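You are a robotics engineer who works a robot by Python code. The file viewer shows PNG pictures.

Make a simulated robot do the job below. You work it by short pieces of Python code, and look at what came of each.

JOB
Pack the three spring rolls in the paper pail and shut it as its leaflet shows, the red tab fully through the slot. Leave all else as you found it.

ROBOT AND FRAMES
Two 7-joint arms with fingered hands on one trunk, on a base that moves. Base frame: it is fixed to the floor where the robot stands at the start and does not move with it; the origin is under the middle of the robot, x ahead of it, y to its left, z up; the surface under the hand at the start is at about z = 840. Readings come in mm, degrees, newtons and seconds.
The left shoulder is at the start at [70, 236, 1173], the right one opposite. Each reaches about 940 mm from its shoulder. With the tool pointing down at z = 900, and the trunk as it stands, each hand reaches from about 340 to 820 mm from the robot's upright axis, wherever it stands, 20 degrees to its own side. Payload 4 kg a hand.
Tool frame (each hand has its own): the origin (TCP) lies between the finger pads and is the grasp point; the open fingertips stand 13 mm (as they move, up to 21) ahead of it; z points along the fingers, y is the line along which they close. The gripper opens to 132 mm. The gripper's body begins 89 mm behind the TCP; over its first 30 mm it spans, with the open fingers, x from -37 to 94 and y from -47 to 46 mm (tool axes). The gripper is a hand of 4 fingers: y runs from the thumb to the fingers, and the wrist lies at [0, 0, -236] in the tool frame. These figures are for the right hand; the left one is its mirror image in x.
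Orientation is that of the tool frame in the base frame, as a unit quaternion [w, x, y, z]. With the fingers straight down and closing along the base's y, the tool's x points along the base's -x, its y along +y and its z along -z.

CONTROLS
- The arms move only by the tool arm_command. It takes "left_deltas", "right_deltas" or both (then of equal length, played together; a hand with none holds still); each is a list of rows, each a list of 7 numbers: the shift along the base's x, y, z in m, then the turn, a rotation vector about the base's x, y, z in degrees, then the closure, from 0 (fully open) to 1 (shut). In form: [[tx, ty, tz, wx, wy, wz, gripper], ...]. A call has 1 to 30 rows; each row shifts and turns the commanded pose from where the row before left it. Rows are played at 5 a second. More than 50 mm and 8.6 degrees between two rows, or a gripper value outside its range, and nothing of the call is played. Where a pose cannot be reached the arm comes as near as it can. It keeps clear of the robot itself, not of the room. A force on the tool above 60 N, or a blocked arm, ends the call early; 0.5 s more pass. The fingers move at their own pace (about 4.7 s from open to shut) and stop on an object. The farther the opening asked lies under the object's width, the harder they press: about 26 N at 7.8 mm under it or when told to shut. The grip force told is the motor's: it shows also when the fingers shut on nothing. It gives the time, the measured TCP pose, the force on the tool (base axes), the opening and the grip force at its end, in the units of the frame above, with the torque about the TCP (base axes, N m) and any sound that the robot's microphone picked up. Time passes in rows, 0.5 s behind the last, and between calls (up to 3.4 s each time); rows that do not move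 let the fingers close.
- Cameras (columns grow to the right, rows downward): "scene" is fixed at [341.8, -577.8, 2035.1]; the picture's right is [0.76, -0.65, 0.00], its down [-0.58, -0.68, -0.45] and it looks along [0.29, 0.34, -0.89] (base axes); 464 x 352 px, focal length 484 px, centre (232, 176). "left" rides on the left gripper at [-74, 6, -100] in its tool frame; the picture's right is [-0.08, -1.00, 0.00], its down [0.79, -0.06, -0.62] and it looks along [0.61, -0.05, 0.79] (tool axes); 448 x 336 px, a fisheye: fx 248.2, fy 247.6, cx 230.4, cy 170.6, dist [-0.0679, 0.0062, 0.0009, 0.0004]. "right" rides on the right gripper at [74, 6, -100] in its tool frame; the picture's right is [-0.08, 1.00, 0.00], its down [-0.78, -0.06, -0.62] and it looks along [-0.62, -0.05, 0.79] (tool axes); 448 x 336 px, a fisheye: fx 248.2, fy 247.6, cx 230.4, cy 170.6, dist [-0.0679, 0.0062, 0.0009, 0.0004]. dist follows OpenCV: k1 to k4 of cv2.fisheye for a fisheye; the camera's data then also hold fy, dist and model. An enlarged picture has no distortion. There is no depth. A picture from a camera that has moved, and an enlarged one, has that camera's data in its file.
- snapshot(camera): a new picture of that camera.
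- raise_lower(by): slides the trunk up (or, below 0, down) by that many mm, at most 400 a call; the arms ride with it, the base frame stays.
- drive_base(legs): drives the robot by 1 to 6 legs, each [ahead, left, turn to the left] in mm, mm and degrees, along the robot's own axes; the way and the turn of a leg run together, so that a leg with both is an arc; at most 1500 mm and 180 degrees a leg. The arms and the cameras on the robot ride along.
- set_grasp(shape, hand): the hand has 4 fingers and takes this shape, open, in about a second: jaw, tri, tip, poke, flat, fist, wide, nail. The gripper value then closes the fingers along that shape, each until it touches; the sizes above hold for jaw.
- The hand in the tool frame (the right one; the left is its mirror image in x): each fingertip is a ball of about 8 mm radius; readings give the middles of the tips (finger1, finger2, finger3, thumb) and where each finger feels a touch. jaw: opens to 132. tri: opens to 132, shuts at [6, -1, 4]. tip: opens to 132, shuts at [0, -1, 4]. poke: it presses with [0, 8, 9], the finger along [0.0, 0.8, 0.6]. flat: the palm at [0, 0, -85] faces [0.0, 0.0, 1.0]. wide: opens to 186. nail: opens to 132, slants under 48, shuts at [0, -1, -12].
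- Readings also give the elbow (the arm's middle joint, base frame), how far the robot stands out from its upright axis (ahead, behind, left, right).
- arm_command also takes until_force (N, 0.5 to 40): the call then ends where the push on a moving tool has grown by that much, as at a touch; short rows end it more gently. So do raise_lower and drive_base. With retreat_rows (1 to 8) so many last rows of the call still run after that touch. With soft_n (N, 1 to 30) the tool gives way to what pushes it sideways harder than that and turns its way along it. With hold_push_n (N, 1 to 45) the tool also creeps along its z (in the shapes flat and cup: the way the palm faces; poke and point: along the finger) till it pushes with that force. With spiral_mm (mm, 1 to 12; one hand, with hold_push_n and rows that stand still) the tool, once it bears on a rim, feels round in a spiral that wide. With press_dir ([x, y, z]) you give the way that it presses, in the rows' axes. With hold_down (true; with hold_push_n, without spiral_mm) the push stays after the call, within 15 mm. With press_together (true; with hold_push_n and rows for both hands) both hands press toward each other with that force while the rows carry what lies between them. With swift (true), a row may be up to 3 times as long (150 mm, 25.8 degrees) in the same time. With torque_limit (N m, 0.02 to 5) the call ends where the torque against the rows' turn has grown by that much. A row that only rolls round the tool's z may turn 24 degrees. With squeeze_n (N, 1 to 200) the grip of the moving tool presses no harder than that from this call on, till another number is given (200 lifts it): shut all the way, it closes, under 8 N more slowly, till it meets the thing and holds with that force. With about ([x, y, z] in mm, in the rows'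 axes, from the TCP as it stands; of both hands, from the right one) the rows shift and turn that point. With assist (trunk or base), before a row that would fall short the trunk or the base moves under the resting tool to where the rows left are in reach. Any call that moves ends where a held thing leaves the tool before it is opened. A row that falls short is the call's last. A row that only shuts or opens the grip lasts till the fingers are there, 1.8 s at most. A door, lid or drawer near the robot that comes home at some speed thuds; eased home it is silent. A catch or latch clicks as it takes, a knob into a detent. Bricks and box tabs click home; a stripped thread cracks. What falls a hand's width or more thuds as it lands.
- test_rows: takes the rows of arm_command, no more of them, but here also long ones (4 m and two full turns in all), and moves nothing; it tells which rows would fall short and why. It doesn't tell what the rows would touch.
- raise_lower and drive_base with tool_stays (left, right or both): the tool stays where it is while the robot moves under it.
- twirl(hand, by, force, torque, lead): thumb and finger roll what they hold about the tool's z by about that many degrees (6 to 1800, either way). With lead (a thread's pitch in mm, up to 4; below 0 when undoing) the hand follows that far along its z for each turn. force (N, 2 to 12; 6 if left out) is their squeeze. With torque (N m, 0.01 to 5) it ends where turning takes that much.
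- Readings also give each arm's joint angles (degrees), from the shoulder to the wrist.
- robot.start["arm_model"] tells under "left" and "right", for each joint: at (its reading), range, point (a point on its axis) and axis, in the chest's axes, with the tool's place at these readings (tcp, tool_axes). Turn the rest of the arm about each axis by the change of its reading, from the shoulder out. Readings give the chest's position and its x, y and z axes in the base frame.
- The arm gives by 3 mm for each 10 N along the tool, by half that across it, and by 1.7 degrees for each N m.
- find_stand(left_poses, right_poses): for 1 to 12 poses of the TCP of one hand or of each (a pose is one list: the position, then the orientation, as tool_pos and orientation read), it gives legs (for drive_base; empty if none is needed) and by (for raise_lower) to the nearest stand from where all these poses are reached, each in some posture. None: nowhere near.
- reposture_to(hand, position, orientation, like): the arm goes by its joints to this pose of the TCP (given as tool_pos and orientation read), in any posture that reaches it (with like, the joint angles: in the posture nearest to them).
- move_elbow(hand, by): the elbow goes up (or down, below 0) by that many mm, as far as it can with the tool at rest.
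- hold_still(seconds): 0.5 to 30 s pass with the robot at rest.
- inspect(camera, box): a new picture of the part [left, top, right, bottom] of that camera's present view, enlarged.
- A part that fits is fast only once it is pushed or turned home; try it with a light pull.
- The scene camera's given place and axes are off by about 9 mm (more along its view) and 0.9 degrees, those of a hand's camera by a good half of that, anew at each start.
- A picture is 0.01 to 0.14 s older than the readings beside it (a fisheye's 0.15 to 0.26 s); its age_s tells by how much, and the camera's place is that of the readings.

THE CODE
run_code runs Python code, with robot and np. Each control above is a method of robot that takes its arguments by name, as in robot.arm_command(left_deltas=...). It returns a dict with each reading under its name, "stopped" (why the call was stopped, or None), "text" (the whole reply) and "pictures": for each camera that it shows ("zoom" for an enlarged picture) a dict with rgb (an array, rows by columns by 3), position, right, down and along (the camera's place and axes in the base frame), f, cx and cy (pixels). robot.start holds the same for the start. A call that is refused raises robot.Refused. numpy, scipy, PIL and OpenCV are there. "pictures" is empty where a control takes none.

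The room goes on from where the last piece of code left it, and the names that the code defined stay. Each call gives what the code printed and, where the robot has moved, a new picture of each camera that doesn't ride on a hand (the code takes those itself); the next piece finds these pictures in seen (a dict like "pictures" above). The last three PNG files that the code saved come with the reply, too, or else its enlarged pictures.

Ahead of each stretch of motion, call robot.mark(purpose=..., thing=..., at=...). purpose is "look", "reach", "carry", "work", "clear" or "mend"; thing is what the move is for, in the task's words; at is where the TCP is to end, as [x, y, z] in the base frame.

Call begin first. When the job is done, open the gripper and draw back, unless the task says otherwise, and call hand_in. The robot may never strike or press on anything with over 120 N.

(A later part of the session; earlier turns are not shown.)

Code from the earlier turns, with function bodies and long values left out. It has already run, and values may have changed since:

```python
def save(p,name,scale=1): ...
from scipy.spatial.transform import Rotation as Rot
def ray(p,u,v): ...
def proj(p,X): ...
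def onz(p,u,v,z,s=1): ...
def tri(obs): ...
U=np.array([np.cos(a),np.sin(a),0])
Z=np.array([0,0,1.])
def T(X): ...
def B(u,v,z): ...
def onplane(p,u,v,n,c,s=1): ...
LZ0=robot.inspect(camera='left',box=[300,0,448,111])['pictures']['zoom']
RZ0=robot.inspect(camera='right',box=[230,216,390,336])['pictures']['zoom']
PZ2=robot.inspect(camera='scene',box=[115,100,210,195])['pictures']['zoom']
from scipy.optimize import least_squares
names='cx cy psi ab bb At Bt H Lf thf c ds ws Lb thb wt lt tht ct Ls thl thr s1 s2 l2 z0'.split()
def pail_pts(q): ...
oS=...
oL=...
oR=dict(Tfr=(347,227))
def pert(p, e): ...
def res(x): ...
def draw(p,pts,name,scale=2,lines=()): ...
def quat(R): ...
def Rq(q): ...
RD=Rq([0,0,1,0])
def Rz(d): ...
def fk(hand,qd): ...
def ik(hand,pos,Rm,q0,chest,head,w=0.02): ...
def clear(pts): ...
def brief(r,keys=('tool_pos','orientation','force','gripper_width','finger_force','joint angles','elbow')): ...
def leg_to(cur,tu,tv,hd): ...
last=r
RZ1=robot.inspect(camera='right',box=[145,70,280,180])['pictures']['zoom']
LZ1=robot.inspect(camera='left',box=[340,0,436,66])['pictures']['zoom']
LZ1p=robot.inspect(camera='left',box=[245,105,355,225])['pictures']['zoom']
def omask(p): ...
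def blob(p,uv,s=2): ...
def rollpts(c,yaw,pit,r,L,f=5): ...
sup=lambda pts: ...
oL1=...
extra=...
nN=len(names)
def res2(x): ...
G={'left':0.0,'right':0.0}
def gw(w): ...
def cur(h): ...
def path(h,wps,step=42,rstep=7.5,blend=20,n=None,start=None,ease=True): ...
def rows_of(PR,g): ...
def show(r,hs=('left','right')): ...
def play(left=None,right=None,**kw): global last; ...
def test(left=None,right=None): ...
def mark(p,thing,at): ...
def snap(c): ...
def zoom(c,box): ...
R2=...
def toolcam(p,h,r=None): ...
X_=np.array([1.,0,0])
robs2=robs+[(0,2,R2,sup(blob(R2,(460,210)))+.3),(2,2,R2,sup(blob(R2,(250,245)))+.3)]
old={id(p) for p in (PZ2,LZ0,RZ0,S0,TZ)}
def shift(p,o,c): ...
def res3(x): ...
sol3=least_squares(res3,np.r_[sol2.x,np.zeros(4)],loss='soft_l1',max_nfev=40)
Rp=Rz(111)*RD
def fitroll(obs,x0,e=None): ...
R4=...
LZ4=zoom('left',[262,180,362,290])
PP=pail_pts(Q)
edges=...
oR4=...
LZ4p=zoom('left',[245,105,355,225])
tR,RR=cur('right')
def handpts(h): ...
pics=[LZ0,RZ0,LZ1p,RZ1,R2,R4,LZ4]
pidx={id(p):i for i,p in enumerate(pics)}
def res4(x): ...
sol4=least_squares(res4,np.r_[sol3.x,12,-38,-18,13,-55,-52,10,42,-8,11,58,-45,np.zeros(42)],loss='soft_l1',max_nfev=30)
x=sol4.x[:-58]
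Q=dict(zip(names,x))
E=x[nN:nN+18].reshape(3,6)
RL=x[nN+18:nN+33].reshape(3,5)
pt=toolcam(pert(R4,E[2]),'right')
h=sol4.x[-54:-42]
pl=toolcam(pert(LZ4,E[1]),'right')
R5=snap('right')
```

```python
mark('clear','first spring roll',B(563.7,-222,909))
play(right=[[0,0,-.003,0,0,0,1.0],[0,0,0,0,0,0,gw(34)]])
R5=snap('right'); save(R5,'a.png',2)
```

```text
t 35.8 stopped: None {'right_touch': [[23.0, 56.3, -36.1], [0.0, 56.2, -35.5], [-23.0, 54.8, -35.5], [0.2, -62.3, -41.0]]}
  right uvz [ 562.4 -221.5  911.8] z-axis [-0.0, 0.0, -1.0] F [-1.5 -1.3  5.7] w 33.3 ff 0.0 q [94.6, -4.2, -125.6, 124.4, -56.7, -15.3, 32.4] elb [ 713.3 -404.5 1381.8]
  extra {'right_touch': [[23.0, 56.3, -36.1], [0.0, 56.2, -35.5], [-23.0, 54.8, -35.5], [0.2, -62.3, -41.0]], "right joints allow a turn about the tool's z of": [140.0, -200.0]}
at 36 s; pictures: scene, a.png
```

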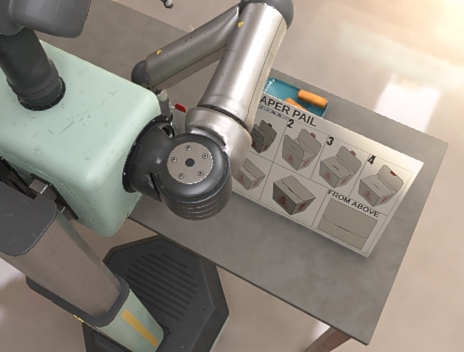

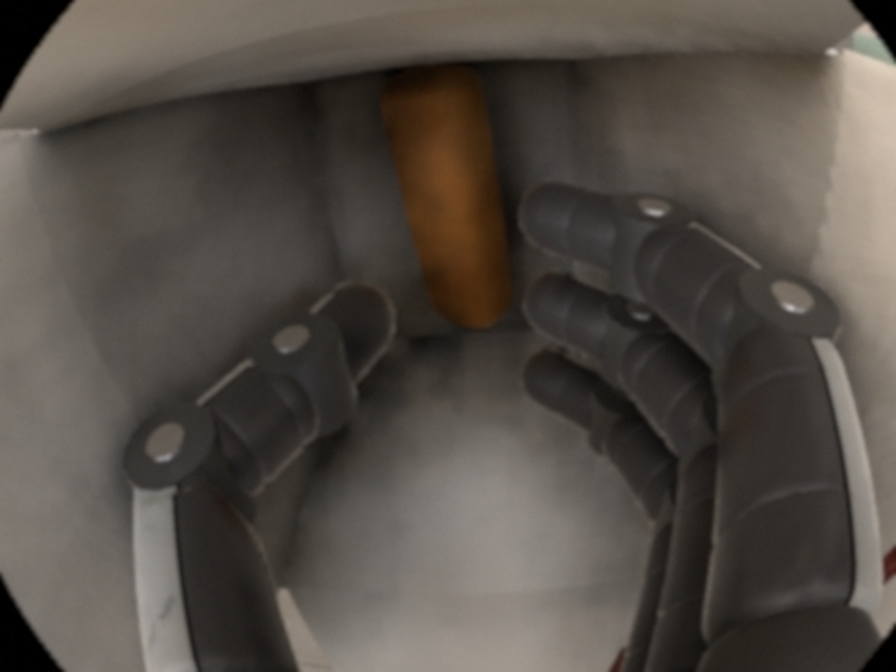

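```python
Rg=Rz(99)*RD
PR=path('right',[(B(563.5,-222,925),Rp,8),(B(563.5,-222,1085),Rp),(B(660,-258,1140),Rp),(B(800,-335,1155),Rz(105)*RD),(B(885,-425,1100),Rg),(B(899.5,-442,1000),Rg),(B(899.5,-442,915),Rg)],blend=28)
n=len(PR[0])-1; g=np.where(np.array([T(p)[0] for p in PR[0][1:]])>640,gw(38),gw(20))
rows=[[0,0,0,0,0,0,gw(20)]]+rows_of(PR,g); print(np.array([T(p) for p in PR[0]]))
if test(right=rows):
    mark('reach','second spring roll',B(899.5,-442,861)); play(right=rows)
    R6=snap('right'); save(R6,'a.png',2); L6=snap('left'); save(L6,'b.png',2)
```

```text
[[ 562.4 -221.5  911.8]
 [ 562.6 -221.6  915.2]
 [ 563.1 -221.8  924.5]
 [ 563.4 -222.   949.9]
 [ 563.5 -222.   988.8]
 [ 563.7 -222.1 1030.3]
 [ 568.4 -223.8 1069. ]
 [ 589.1 -231.5 1097.4]
 [ 621.8 -243.8 1117.9]
 [ 656.5 -258.1 1134.4]
 [ 692.3 -275.9 1143. ]
 [ 728.6 -295.7 1147.3]
 [ 764.7 -315.9 1150.8]
 [ 798.4 -337.9 1149.2]
 [ 826.9 -363.8 1137.1]
 [ 853.  -391.2 1120.3]
 [ 875.8 -415.4 1099.5]
 [ 888.8 -429.6 1067.1]
 [ 895.2 -436.9 1027.3]
 [ 898.7 -441.1  986.3]
 [ 899.4 -441.9  950.7]
 [ 899.5 -442.   926.9]
 [ 899.5 -442.   915. ]]
test: every row is in reach
t 37.4 stopped: stopped in row 4 (right hand): the held thing left the tool; the commanded pose is now the measured one {}
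  right uvz [ 565.6 -222.2  941.9] z-axis [0.0, -0.0, -1.0] F [-0.2 -0.   0.7] w 22.4 ff 0.0 q [98.5, -3.6, -122.9, 127.4, -57.8, -12.7, 35.3] elb [ 710.5 -404.3 1409.4]
  extra {"right joints allow a turn about the tool's z of": [140.0, -210.0], 'stopped in row 4 (right hand)': 'the held thing left the tool; the commanded pose is now the measured one'}
at 37 s; pictures: scene, a.png, b.png
```

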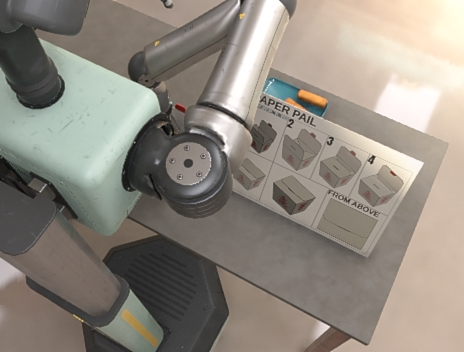

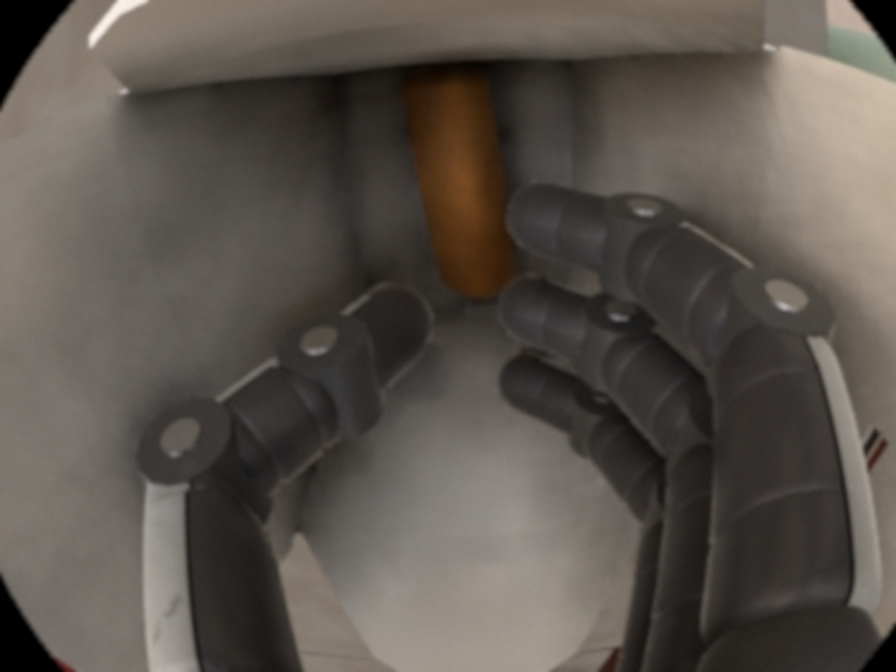

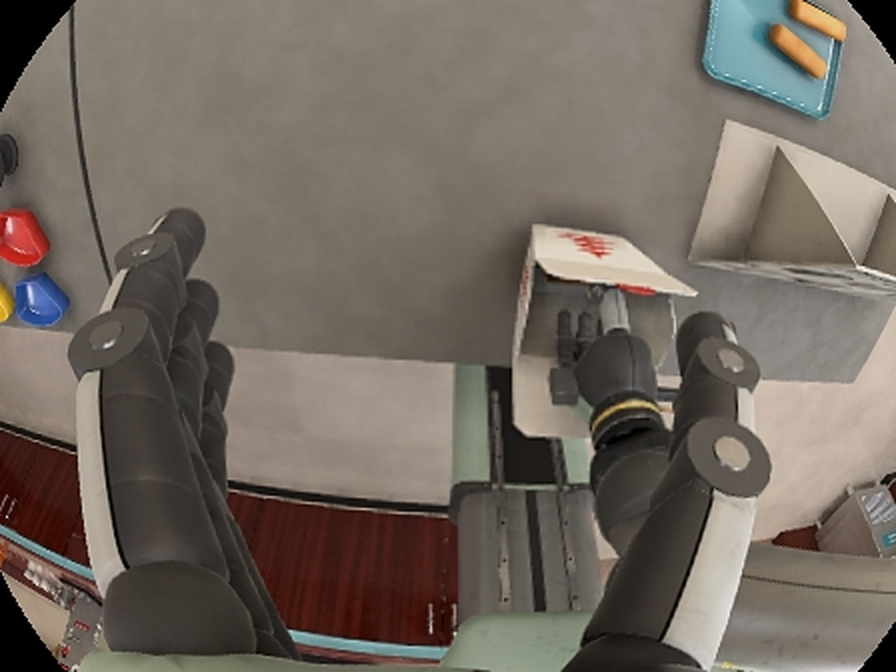

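```python
PR=path('right',[(B(565,-222,1085),Rp),(B(660,-258,1140),Rp),(B(800,-335,1155),Rz(105)*RD),(B(885,-425,1100),Rg),(B(899.5,-442,1000),Rg),(B(899.5,-442,915),Rg)],blend=28)
g=np.where(np.array([T(p)[0] for p in PR[0][1:]])>640,gw(38),gw(22))
rows=rows_of(PR,g)
if test(right=rows):
    play(right=rows)
    R6=snap('right'); save(R6,'a.png',2); LZ6=zoom('left',[245,105,355,225]); save(LZ6,'b.png',3)
```

```text
test: every row is in reach
t 42.5 stopped: None {}
  right uvz [ 899.6 -442.1  914.2] z-axis [-0.0, 0.0, -1.0] F [ 0.6 -0.4 -0.8] w 36.6 ff 0.1 q [93.0, 25.8, -125.6, 75.4, -57.0, 10.9, -26.1] elb [ 691.8 -581.5 1374.9]
  extra {"right joints allow a turn about the tool's z of": [210.0, -150.0]}
at 43 s; pictures: scene, a.png, b.png
```

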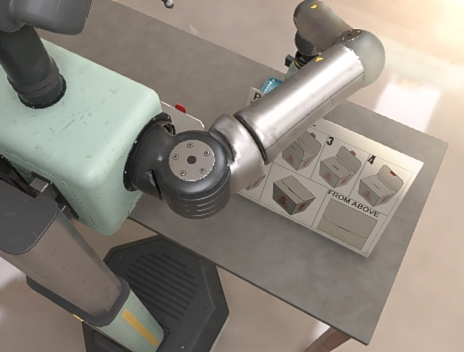

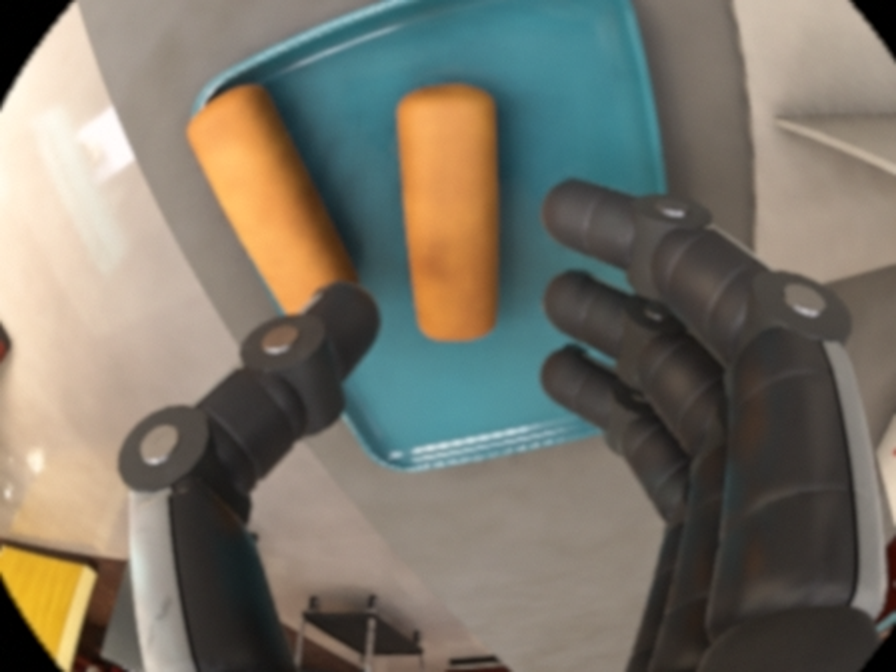

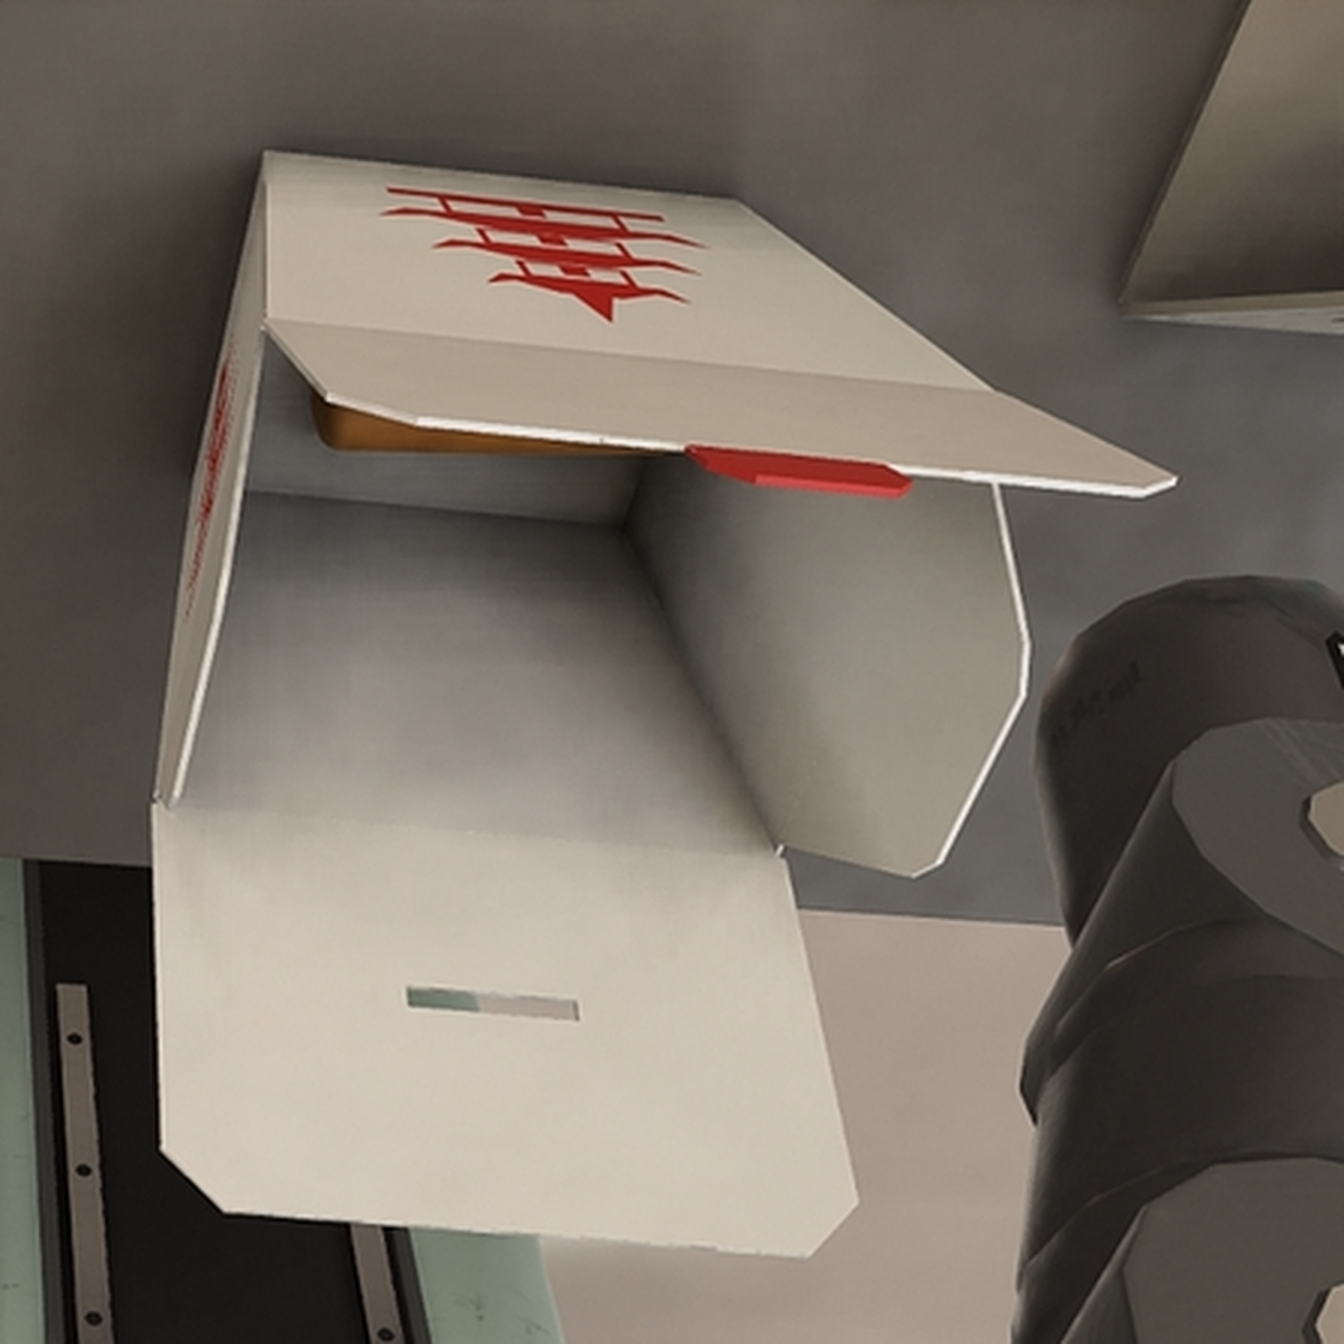

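```python
R6c=pert(R6,E[2])
def fitroll_z(p,s,x0,z):
    f=lambda a:sup(proj(p,rollpts(np.r_[a[:2],z],a[2],0,14,85)))-s
    r=least_squares(f,[x0[0],x0[1],x0[3]],loss='soft_l1'); return T(np.r_[r.x[:2],z]),round(r.x[2],1),round(np.sqrt(np.mean(r.fun**2)),2)
for k,uv in ((2,(450,210)),(1,(270,200))):
    s=sup(blob(R6,uv))+.3; a,rm=fitroll([(R6c,s)],RL[k,:4]); print(k,T(a[:3]),a[3],rm,fitroll_z(R6c,s,RL[k],860))
print('far rim',T(onz(R6c,352,428,856,2)),T(onz(R6c,275,300,856,2)),'right rim',T(onz(R6c,300,35,856,2)))
def fitpail(obs,free,q0):
    def f(x):
        q=dict(q0); q.update(zip(free,x)); P=pail_pts(q)
        return np.concatenate([(proj(p,np.array([P[k] for k in o]))-np.array(list(o.values()))/s).ravel() for p,o,s in obs])
    r=least_squares(f,[q0[k] for k in free],loss='soft_l1'); q=dict(q0); q.update(zip(free,r.x))
    print({k:float(round(q[k],1)) for k in free},'uv',T([q['cx'],q['cy'],0]),'rms',round(np.sqrt(np.mean(r.fun**2)),2),'max',round(np.abs(r.fun).max(),1)); return q
o6=dict(Bbl=(264,151),Bbr=(737,199),Tbl=(265,319),Tbr=(997,391),blol=(327,398),bhil=(415,422),bhir=(1143,494),blor=(1176,481),tab0l=(686,449),tab0r=(893,467),tab2l=(754,480),tab2r=(904,494),Tfl=(154,803),Tfr=(782,855),flol=(161,1147),fhil=(224,1210),fhir=(808,1255),flor=(858,1202),slotl=(406,996),slotr=(578,1010))
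Q1=fitpail([(pert(LZ6,E[1]),o6,3)],['cx','cy','psi','thf','thb'],Q)
```

```text
2 [ 902.2 -443.6  858.9] 96.90158301782928 0.4820583736348327 (array([ 902.1, -444. ,  860. ]), np.float64(96.9), np.float64(0.63))
1 [ 959.6 -468.4  856.1] 113.57757264704321 1.6971950826975164 (array([ 957.6, -469. ,  860. ]), np.float64(113.7), np.float64(2.31))
far rim [ 976.2 -358.7  856. ] [ 976.3 -431.9  856. ] right rim [ 927.7 -518.6  856. ]
{'cx': 609.9, 'cy': -1.3, 'psi': 19.5, 'thf': 17.0, 'thb': 17.7} uv [ 568.7 -220.3    0. ] rms 0.91 max 2.5
at 43 s; pictures: none, as the robot has not moved
```

```python
Rg=Rz(97)*RD
mark('reach','second spring roll',B(900.5,-443.5,860))
play(right=rows_of(path('right',[(B(900.5,-443.5,860),Rg)],step=8,ease=False),gw(38)),until_force=3)
if last['right_tool_pos'][2]<863:
    play(right=[[0,0,0,0,0,0,1.0]],squeeze_n=8); print(last['right_fingertips'])
R3=snap('right'); save(R3,'a.png',2)
```

```text
t 45.3 stopped: None {}
  right uvz [ 901.9 -443.5  859. ] z-axis [0.0, 0.0, -1.0] F [-0.5 -0.7  0.1] w 37.0 ff 0.0 q [86.4, 23.2, -126.2, 68.6, -53.1, 9.4, -26.5] elb [ 697.5 -567.8 1335.7]
  extra {"right joints allow a turn about the tool's z of": [220.0, -160.0]}
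t 46.8 stopped: None {'right_touch': [[23.2, 12.9, 5.3], [0.1, 12.7, 4.6], [-22.9, 13.0, 3.6], [0.1, -12.1, 2.5]]}
  right uvz [ 901.6 -443.3  858.6] z-axis [0.0, 0.0, -1.0] F [-0.4  0.4 -0.5] w 24.1 ff 8.0 q [86.3, 23.2, -126.1, 68.6, -53.1, 9.4, -26.3] elb [ 697.5 -567.8 1335.7]
  extra {'left_mean force': [-0.09, 0.1, 0.06], 'right_mean force': [0.27, -0.1, 0.52], 'right_touch': [[23.2, 12.9, 5.3], [0.1, 12.7, 4.6], [-22.9, 13.0, 3.6], [0.1, -12.1, 2.5]], "right joints allow a turn about the tool's z of": [220.0, -160.0]}
[[22.9, 18.4, 5.6], [-0.4, 18.6, 4.8], [-23.2, 20.0, 4.9], [0.5, -18.6, 3.1]]
at 47 s; pictures: scene, a.png
```

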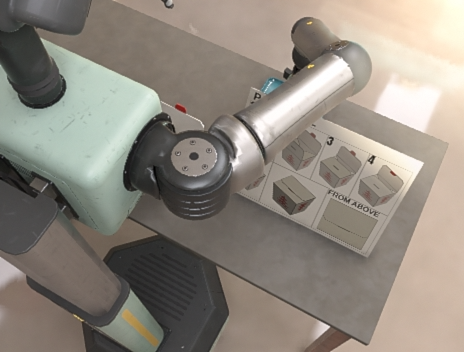

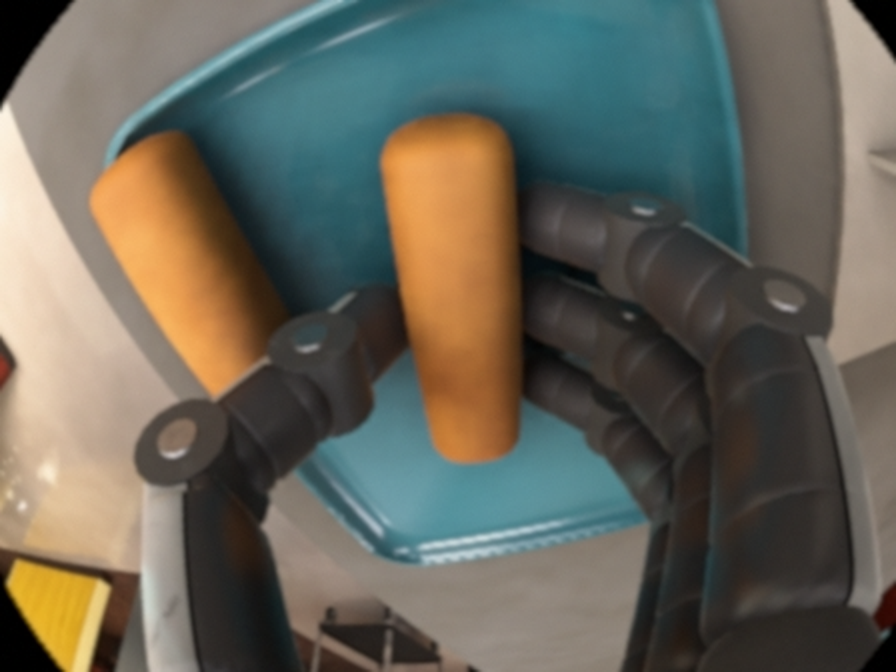

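```python
Rp=Rz(109.5)*RD
PR=path('right',[(B(901.5,-443,885),Rg,18),(B(901,-442,1000),Rg),(B(885,-425,1105),Rg),(B(800,-335,1160),Rz(103)*RD),(B(660,-258,1140),Rp),(B(565.7,-220,1090),Rp),(B(565.7,-220,1020),Rp),(B(565.7,-220,921),Rp,25)],blend=28)
rows=rows_of(PR,1.0); print(len(rows))
if test(right=rows):
    mark('carry','second spring roll',B(565.7,-220,921)); play(right=rows)
    if not last['stopped']:
        mark('clear','second spring roll',B(565.7,-220,921)); play(right=[[0,0,0,0,0,0,gw(33)]])
    R5=snap('right'); save(R5,'a.png',2); save(zoom('left',[245,105,365,245]),'b.png',2)
```

```text
25
test: every row is in reach
t 52.9 stopped: None {'right_touch': [[22.3, 11.1, 4.8], [-0.3, 12.3, 4.9], [-23.0, 12.1, 5.3], [0.3, -11.3, 4.2]]}
  right uvz [ 565.8 -218.8  922.6] z-axis [0.0, -0.0, -1.0] F [ 0.3  0.5 -1.3] w 19.8 ff 8.0 q [94.0, -3.7, -123.5, 124.6, -59.6, -15.2, 34.5] elb [ 715.2 -405.  1382.8]
  extra {'right_touch': [[22.3, 11.1, 4.8], [-0.3, 12.3, 4.9], [-23.0, 12.1, 5.3], [0.3, -11.3, 4.2]], "right joints allow a turn about the tool's z of": [140.0, -210.0]}
t 54.3 stopped: None {}
  right uvz [ 565.7 -218.6  922.7] z-axis [0.0, -0.0, -1.0] F [-0.   0.2 -0.3] w 33.1 ff 0.2 q [94.0, -3.6, -123.5, 124.6, -59.6, -15.2, 34.5] elb [ 715.2 -405.  1382.8]
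  extra {'left_mean force': [-0.08, 0.12, 0.03], 'right_mean force': [0.0, 0.07, -0.27], "right joints allow a turn about the tool's z of": [140.0, -210.0]}
at 54 s; pictures: scene, a.png, b.png
```

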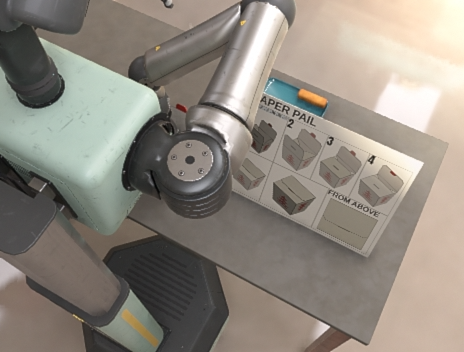

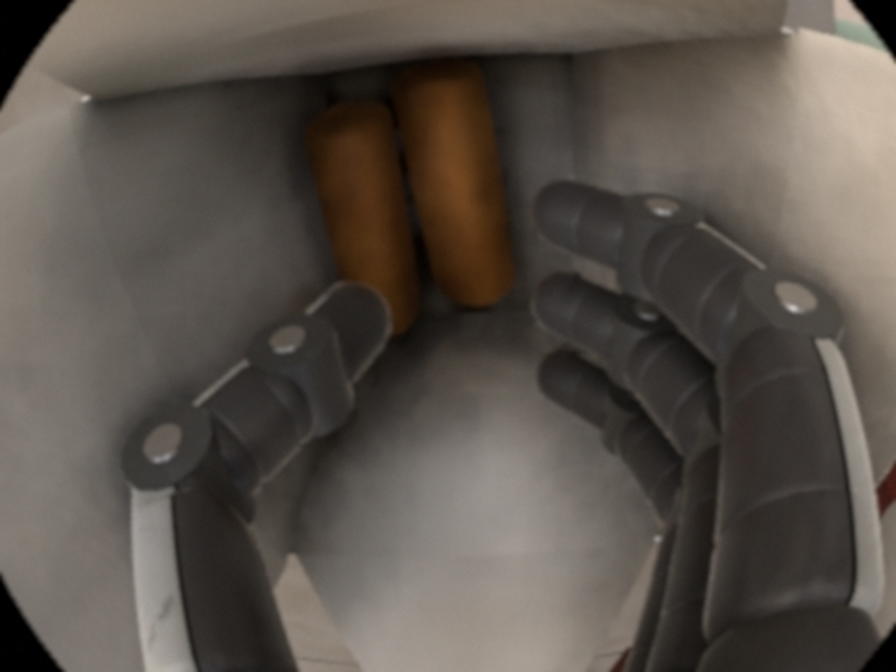

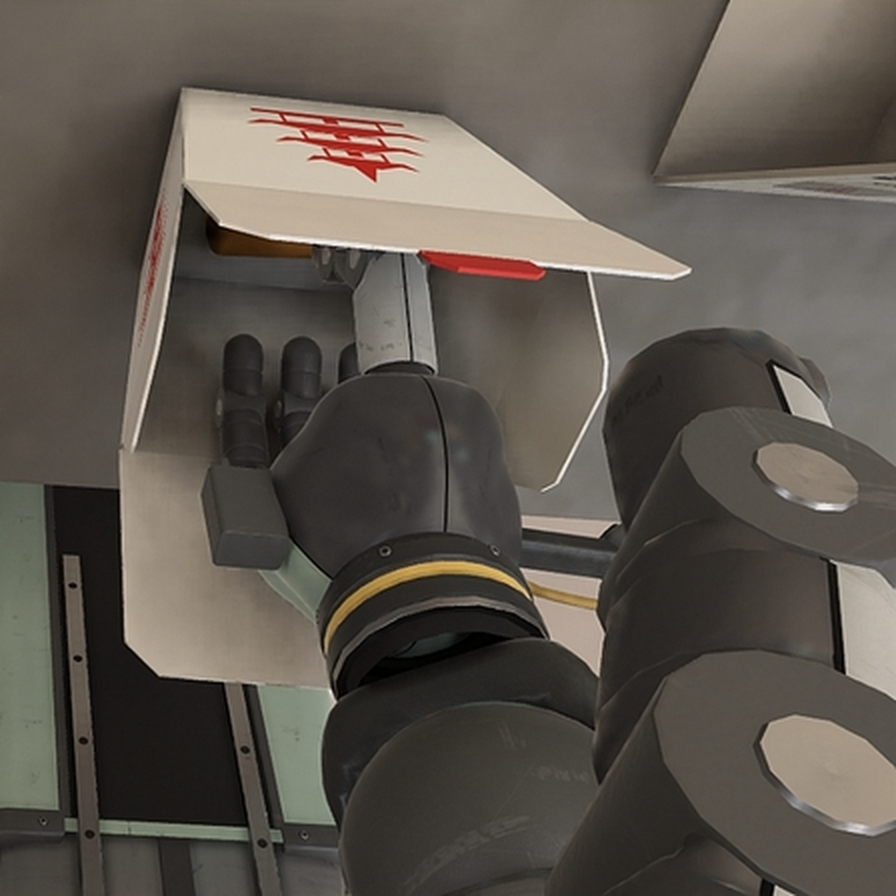

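```python
Rg=Rz(113)*RD
PR=path('right',[(B(565.7,-220,945),Rp,20),(B(565.7,-220,1085),Rp),(B(660,-258,1140),Rp),(B(800,-340,1158),Rp),(B(915,-440,1100),Rg),(B(950,-468.5,1000),Rg),(B(950,-468.5,905),Rg)],blend=28)
g=np.where(np.array([T(p)[0] for p in PR[0][1:]])>640,gw(46),gw(33))
rows=rows_of(PR,g)
if test(right=rows+[[0,0,-.04,0,0,0,gw(46)]]):
    mark('reach','third spring roll',B(950,-468.5,869)); play(right=rows)
    R7=snap('right'); save(R7,'a.png',2); R7c=pert(R7,E[2]); uv=proj(R7c,B(957,-468,860))*2
    s=sup(blob(R7,uv))+.3; a,rm=fitroll([(R7c,s)],RL[1,:4]); print(T(a[:3]),a[3],rm,fitroll_z(R7c,s,RL[1],860))
```

```text
test: every row is in reach
t 59.5 stopped: None {}
  right uvz [ 951.5 -472.2  905.8] z-axis [-0.0, -0.0, -1.0] F [-0.   0.2  0.3] w 45.4 ff 0.0 q [88.6, 21.0, -124.8, 56.6, -58.7, 17.3, -50.9] elb [ 701.7 -556.5 1349.4]
  extra {"right joints allow a turn about the tool's z of": [250.0, -130.0]}
[ 956.8 -469.8  859.2] 111.15627276212817 0.7529761833547586 (array([ 956.8, -470.1,  860. ]), np.float64(111.2), np.float64(0.82))
at 60 s; pictures: scene, a.png
```

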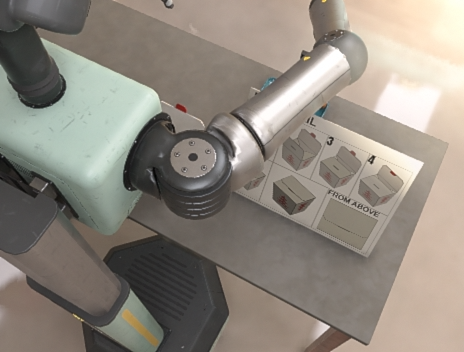

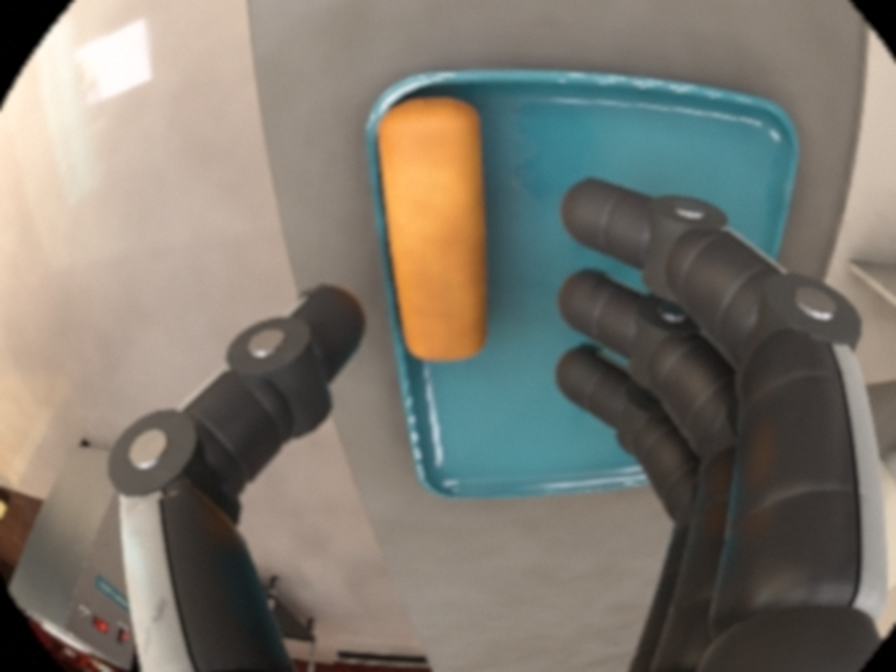

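```python
Rg=Rz(111.2)*RD
play(right=rows_of(path('right',[(B(951,-470,870),Rg)],step=6,ease=False),gw(46)),until_force=2)
z=max(last['right_tool_pos'][2]+(1.5 if last['stopped'] else 0),869.5)
mark('work','third spring roll',B(926,-470,860.5))
play(right=rows_of(path('right',[(B(934,-470,z),Rg),(B(926,-470,860.5),Rg)],step=5,blend=3,ease=False),gw(46)),until_force=4)
R7=snap('right'); save(R7,'a.png',2); R7c=pert(R7,E[2])
```

```text
t 61.8 stopped: None {}
  right uvz [ 950.6 -467.4  869.2] z-axis [0.0, 0.01, -1.0] F [-0.5  0.2 -0.5] w 45.4 ff 0.0 q [83.9, 18.6, -125.2, 51.1, -55.8, 17.4, -51.0] elb [ 702.8 -540.7 1323.2]
  extra {"right joints allow a turn about the tool's z of": [260.0, -130.0]}
t 63.3 stopped: None {}
  right uvz [ 923.6 -470.   860.6] z-axis [0.0, -0.0, -1.0] F [ 0.3 -0.6  0. ] w 45.5 ff 0.2 q [84.2, 23.4, -123.4, 60.8, -55.4, 11.3, -47.1] elb [ 694.5 -568.5 1325.4]
  extra {"right joints allow a turn about the tool's z of": [250.0, -140.0]}
at 63 s; pictures: scene, a.png
```

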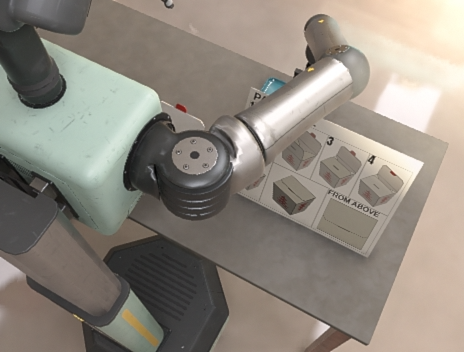

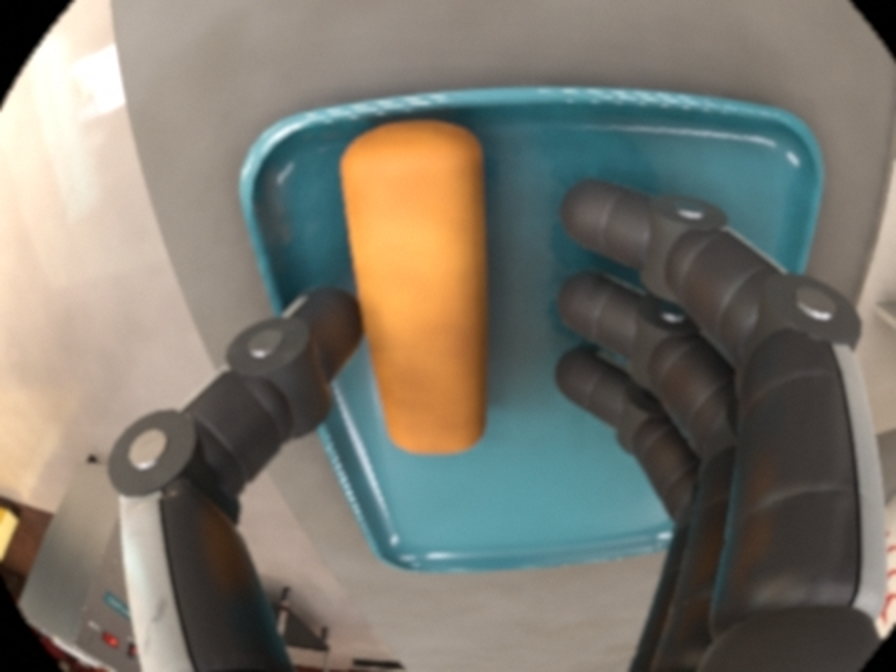

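```python
mark('reach','third spring roll',B(930,-470,859.5))
d=U*0.002
play(right=[[d[0],d[1],-.0004,0,0,0,1.0]]*3+[[0,0,0,0,0,0,1.0]]*3,squeeze_n=8); print(last['right_fingertips'])
if last['right_finger_force']>5 and last['right_gripper_width']>18:
    p=T(last['right_tool_pos'])
    PR=path('right',[(B(p[0],p[1],885),Rg,18),(B(p[0],p[1],1000),Rg),(B(905,-440,1105),Rg),(B(800,-340,1160),Rp),(B(660,-258,1140),Rp),(B(565.7,-220,1090),Rp),(B(565.7,-220,1020),Rp),(B(565.7,-220,921),Rp,25)],blend=28)
    rows=rows_of(PR,1.0); print(len(rows))
    if test(right=rows):
        mark('carry','third spring roll',B(565.7,-220,921)); play(right=rows)
        if not last['stopped']:
            mark('clear','third spring roll',B(565.7,-220,921)); play(right=[[0,0,0,0,0,0,gw(33)]])
R5=snap('right'); save(R5,'a.png',2); save(snap('left'),'b.png',2)
```

```text
t 65.0 stopped: None {'right_touch': [[22.9, 10.5, 4.6], [-0.2, 10.7, 5.4], [-23.8, 11.6, 5.0], [-0.1, -14.2, 3.2]]}
  right uvz [ 930.  -469.8  859.7] z-axis [0.0, -0.0, -1.0] F [ 0.1  0.1 -0.2] w 23.5 ff 8.2 q [83.8, 22.1, -123.7, 58.0, -55.4, 12.6, -48.0] elb [ 695.1 -557.8 1323. ]
  extra {'left_mean force': [-0.3, 0.08, 0.14], 'right_mean force': [0.21, -0.22, 0.24], 'right_touch': [[22.9, 10.5, 4.6], [-0.2, 10.7, 5.4], [-23.8, 11.6, 5.0], [-0.1, -14.2, 3.2]], "right joints allow a turn about the tool's z of": [250.0, -140.0]}
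[[22.6, 17.3, 4.8], [-0.1, 18.3, 4.5], [-23.2, 19.1, 4.5], [0.3, -21.3, 2.6]]
25
test: every row is in reach
t 71.1 stopped: None {'right_touch': [[22.6, 10.0, 5.5], [0.0, 10.2, 5.2], [-23.2, 10.0, 4.6], [0.1, -14.0, 2.9]]}
  right uvz [ 565.8 -220.4  920.7] z-axis [-0.0, -0.0, -1.0] F [ 0.2  0.5 -1.6] w 21.6 ff 7.9 q [92.4, -1.8, -121.8, 124.6, -61.7, -15.2, 33.1] elb [ 715.9 -418.5 1368.9]
  extra {'right_touch': [[22.6, 10.0, 5.5], [0.0, 10.2, 5.2], [-23.2, 10.0, 4.6], [0.1, -14.0, 2.9]], "right joints allow a turn about the tool's z of": [140.0, -210.0]}
t 72.5 stopped: None {}
  right uvz [ 565.7 -220.4  920.9] z-axis [-0.0, -0.0, -1.0] F [-0.4 -0.2 -0.1] w 33.4 ff 0.0 q [92.4, -1.8, -121.7, 124.6, -61.7, -15.2, 33.1] elb [ 715.9 -418.5 1368.9]
  extra {'left_mean force': [0.01, 0.1, -0.12], 'right_mean force': [-0.06, 0.49, -0.18], "right joints allow a turn about the tool's z of": [140.0, -210.0]}
at 73 s; pictures: scene, a.png, b.png
```

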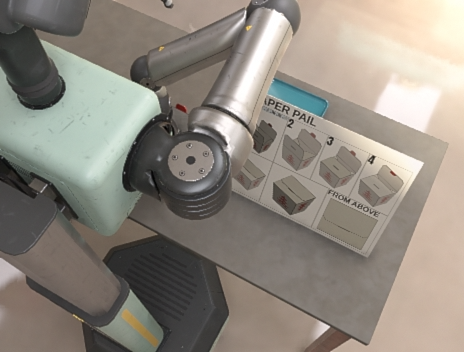

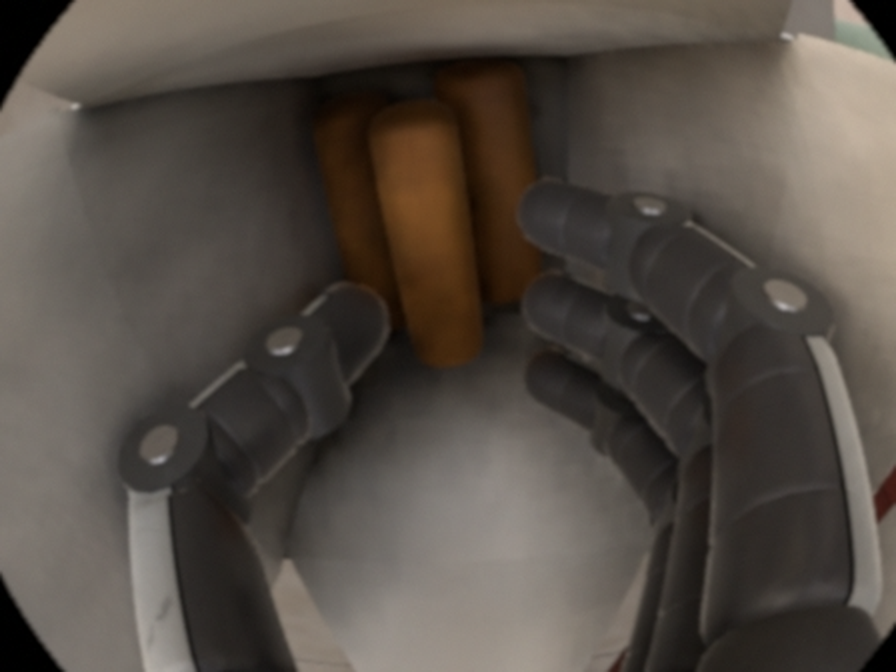

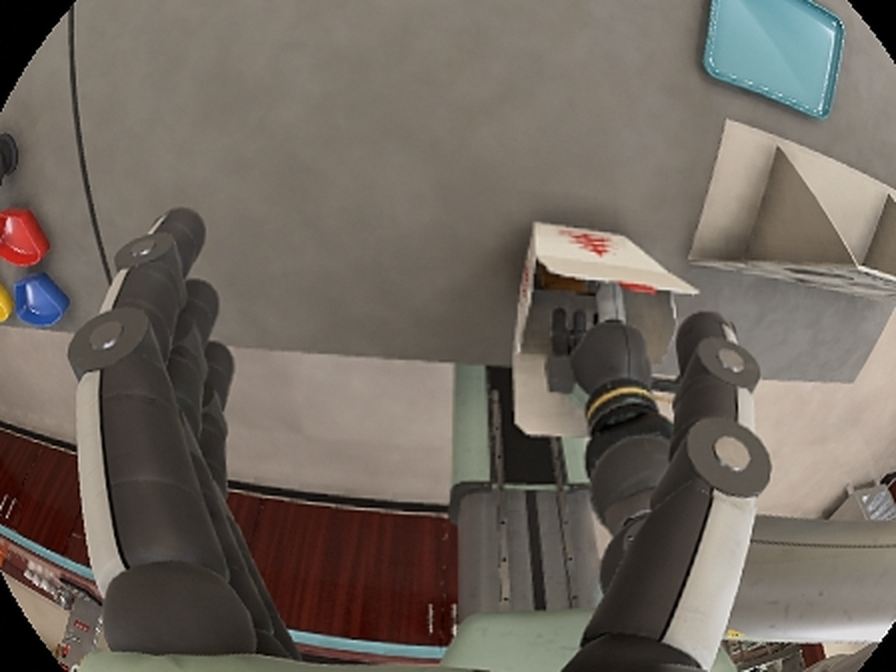

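```python
def setframe(q):
    global A_,B_,O_,PSI
    PSI=q['psi']; A_=Rz(PSI).apply([1,0,0]); B_=Rz(PSI).apply([0,1,0]); O_=np.array([q['cx'],q['cy'],q['z0']+q['H']])
def W(a,b,h): return O_+a*A_+b*B_+h*Z
def PF(X): d=np.asarray(X)-O_; return np.array([d@A_,d@B_,d[2]])
def ra(d): return Rot.from_rotvec(A_*np.radians(d))   # + : top of hand to the right
def rb(d): return Rot.from_rotvec(B_*np.radians(d))   # + : top of hand away from robot
setframe(Q1)
RS=Rz(PSI+180)*RD; RLf=Rz(PSI+90)*RD
for bu,up in [(300,200),(200,200),(150,200),(120,200)]:
    ch=B(bu+3,-219,1173+up); print('stand',bu,up); q=np.array(last['right_joint angles'])
    for n,p,R in [('over',W(0,0,80),rb(-10)*RS),('side',W(0,0,0),rb(-10)*RS),('front0',W(-110,-45,105),RS),('tab',W(100,-55,95),RS),('shut',W(-10,-55,12),RS)]:
        q,e,pts=ik('right',p,R,q,ch,21); print('  R',n,q,round(e,1),'clear',round(clear(pts)),'elbow',T(pts[3]))
    q=np.array(last['left_joint angles'])
    for n,p,R in [('pre',W(-5,170,90),ra(-35)*RLf),('sup',W(-5,45,55),ra(-35)*RLf),('view',W(-15,110,20),ra(-45)*RLf)]:
        q,e,pts=ik('left',p,R,q,ch,21); print('  L',n,q,round(e,1),'elbow',T(pts[3]))
```

```text
stand 300 200
  R over [ 110.1   -7.3 -111.1  137.8  -67.4   -9.   -37.1] 0.0 clear 272 elbow [ 692.5 -381.3 1480.9]
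  R side [  99.8  -11.6 -123.2  130.3  -63.7  -20.6  -41.5] 0.0 clear 240 elbow [ 701.7 -358.9 1414.5]
  R front0 [ 95.1  -8.5 -96.8 142.  -82.    6.1 -28.5] 33.2 clear 294 elbow [ 706.7 -372.4 1401.1]
  R tab [  98.9   21.  -103.4  126.1  -76.9    1.   -74.4] 0.0 clear 164 elbow [ 700.8 -550.9 1419.5]
  R shut [  87.1   11.8 -112.   135.5  -75.7  -17.9  -56.6] 0.0 clear 201 elbow [ 713.8 -497.4 1345.2]
  L pre [ -2.6  62.1  -3.4 142.  -82.    4.9 -40.7] 15.3 elbow [ 393.8  322.8 1208.3]
  L sup [ 22.2  44.8 -41.7 142.  -82.  -20.6 -23.4] 6.7 elbow [ 490.4  246.4 1140.8]
  L view [ -2.2  67.9 -32.6 137.6 -51.   -6.2 -53.9] 0.0 elbow [ 390.7  332.1 1226.4]
stand 200 200
  R over [ 114.4    0.6 -119.6  125.7  -57.9   -4.1  -58.5] 0.0 clear 272 elbow [ 591.4 -431.3 1504.1]
  R side [ 104.3   -3.4 -127.7  119.3  -54.1  -13.3  -61.7] 0.0 clear 240 elbow [ 607.9 -409.4 1441.5]
  R front0 [ 95.7  11.5 -96.8 142.  -82.   -0.7 -48.4] 0.4 clear 324 elbow [ 613.9 -493.3 1405.7]
  R tab [  98.7   20.2 -104.6  106.2  -76.7    4.8  -93. ] 0.0 clear 164 elbow [ 602.3 -546.3 1417.8]
  R shut [  89.    18.7 -109.8  121.1  -73.   -10.9  -77.6] 0.0 clear 201 elbow [ 607.  -538.3 1358.1]
  L pre [ 109.6   70.4 -130.6  131.8  -40.2   10.7  -33.8] 0.0 elbow [ 407.2  335.7 1401.4]
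  L sup [  96.2   47.2 -124.   130.   -30.    -4.6  -19.4] 0.0 elbow [ 524.9  253.5 1384.3]
  L view [  89.9   62.8 -130.5  125.1  -20.     7.2  -40.9] 0.0 elbow [ 449.7  314.3 1353.5]
stand 150 200
  R over [ 116.7    1.1 -124.7  118.4  -52.4    0.   -66.6] 0.0 clear 272 elbow [ 537.  -435.8 1515. ]
  R side [ 106.7   -2.7 -131.3  112.4  -48.8   -8.   -69. ] 0.0 clear 240 elbow [ 555.8 -414.8 1454.2]
  R front0 [ 120.7    8.  -120.5  136.   -51.1    4.9  -57.3] 0.0 clear 328 elbow [ 525.3 -476.3 1538.5]
  R tab [ 117.9    7.8 -134.1   99.6  -46.8   21.5  -89.5] 0.0 clear 164 elbow [ 535.3 -479.7 1517.9]
  R shut [ 110.1    6.9 -134.9  115.3  -44.     2.4  -77.4] 0.0 clear 201 elbow [ 552.4 -474.2 1473.3]
  L pre [ 105.8   65.  -125.5  122.9  -40.3   15.3  -34.2] 0.0 elbow [ 387.6  320.6 1402.8]
  L sup [  95.    45.4 -120.3  121.4  -32.2    2.   -21.2] 0.0 elbow [ 483.   244.6 1381.4]
  L view [  88.6   58.9 -125.5  117.1  -22.    12.6  -39.1] 0.0 elbow [ 420.4  300.6 1351. ]
stand 120 200
  R over [ 118.     0.5 -128.   113.7  -48.9    3.   -70.5] 0.0 clear 272 elbow [ 504.3 -432.7 1520.7]
  R side [ 108.    -3.2 -134.   107.9  -45.4   -4.4  -72.5] 0.0 clear 240 elbow [ 523.9 -412.5 1460.5]
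  R front0 [ 122.6    8.2 -124.2  131.6  -48.2    7.4  -62.4] 0.0 clear 328 elbow [ 490.5 -478.6 1546.8]
  R tab [ 118.     4.8 -137.8   93.2  -43.7   25.8  -91.5] 0.0 clear 164 elbow [ 506.4 -463.1 1517.3]
  R shut [ 111.4    5.3 -137.8  110.3  -40.9    6.5  -80.1] 0.0 clear 201 elbow [ 520.8 -465.7 1479.8]
  L pre [ 103.5   62.  -122.4  117.2  -40.9   18.   -35. ] 0.0 elbow [ 374.9  310.5 1401.1]
  L sup [  93.8   44.  -117.8  115.9  -33.7    5.6  -22.7] 0.0 elbow [ 459.   237.6 1377.6]
  L view [  87.3   56.5 -122.2  112.   -23.6   15.9  -38.8] 0.0 elbow [ 402.3  291.4 1347.5]
at 73 s; pictures: none, as the robot has not moved
```

```python
RSt=rb(-8)*RS
PR=path('right',[(B(566,-220.3,975),Rp,25),(W(0,0,82),RSt)],blend=25)
rows=rows_of(PR,gw(33))
if test(right=rows):
    mark('reach','side flaps of the paper pail',W(0,0,82)); play(right=rows)
    if not last['stopped']:
        last=robot.drive_base(legs=[[-150,0,0]],tool_stays='right'); show(last); print(last['robot x, y, heading'])
        last=robot.set_grasp(shape='wide',hand='right'); G['right']=0.; show(last,['right']); print(last['right_fingertips'])
    R8=snap('right'); save(R8,'a.png',3); L8=snap('left'); save(L8,'b.png',2)
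```

```text
test: every row is in reach
t 76.2 stopped: None {}
  right uvz [ 569.5 -218.3 1027.7] z-axis [0.13, -0.0, -0.99] F [ 0.5  0.8 -0.4] w 33.4 ff 0.1 q [110.8, -5.8, -111.8, 137.3, -64.7, -7.5, -39.3] elb [ 692.5 -391.4 1486.3]
  extra {"right joints allow a turn about the tool's z of": [210.0, -130.0]}
t 80.0 stopped: None {}
  left uvz [ 608.2  -72.5 1245.1] z-axis [-0.0, -0.0, -1.0] F [ 0.2  0.8 -0.5] w 131.8 ff 0.1 q [137.7, 30.3, -117.4, 114.5, -72.3, 36.0, -100.1] elb [ 435.3  167.3 1597.7]
  right uvz [ 565.5 -219.8 1027.3] z-axis [0.13, -0.0, -0.99] F [-0.5 -0.8  0. ] w 33.4 ff 0.1 q [111.6, 5.3, -119.2, 117.0, -59.1, 0.3, -69.9] elb [ 544.6 -459.6 1487. ]
[213.5, -151.1, 20.9]
t 81.0 stopped: None {}
  right uvz [ 564.9 -219.9 1027.5] z-axis [0.13, -0.0, -0.99] F [-0.7  0.6  0.7] w 146.4 ff 0.1 q [111.6, 5.2, -119.1, 117.1, -59.2, 0.3, -69.8] elb [ 544.6 -459.6 1487. ]
[[22.8, 96.8, -9.3], [0.3, 96.5, -8.2], [-22.7, 96.4, -9.1], [-0.4, -97.7, -12.1]]
at 81 s; pictures: scene, a.png, b.png
```

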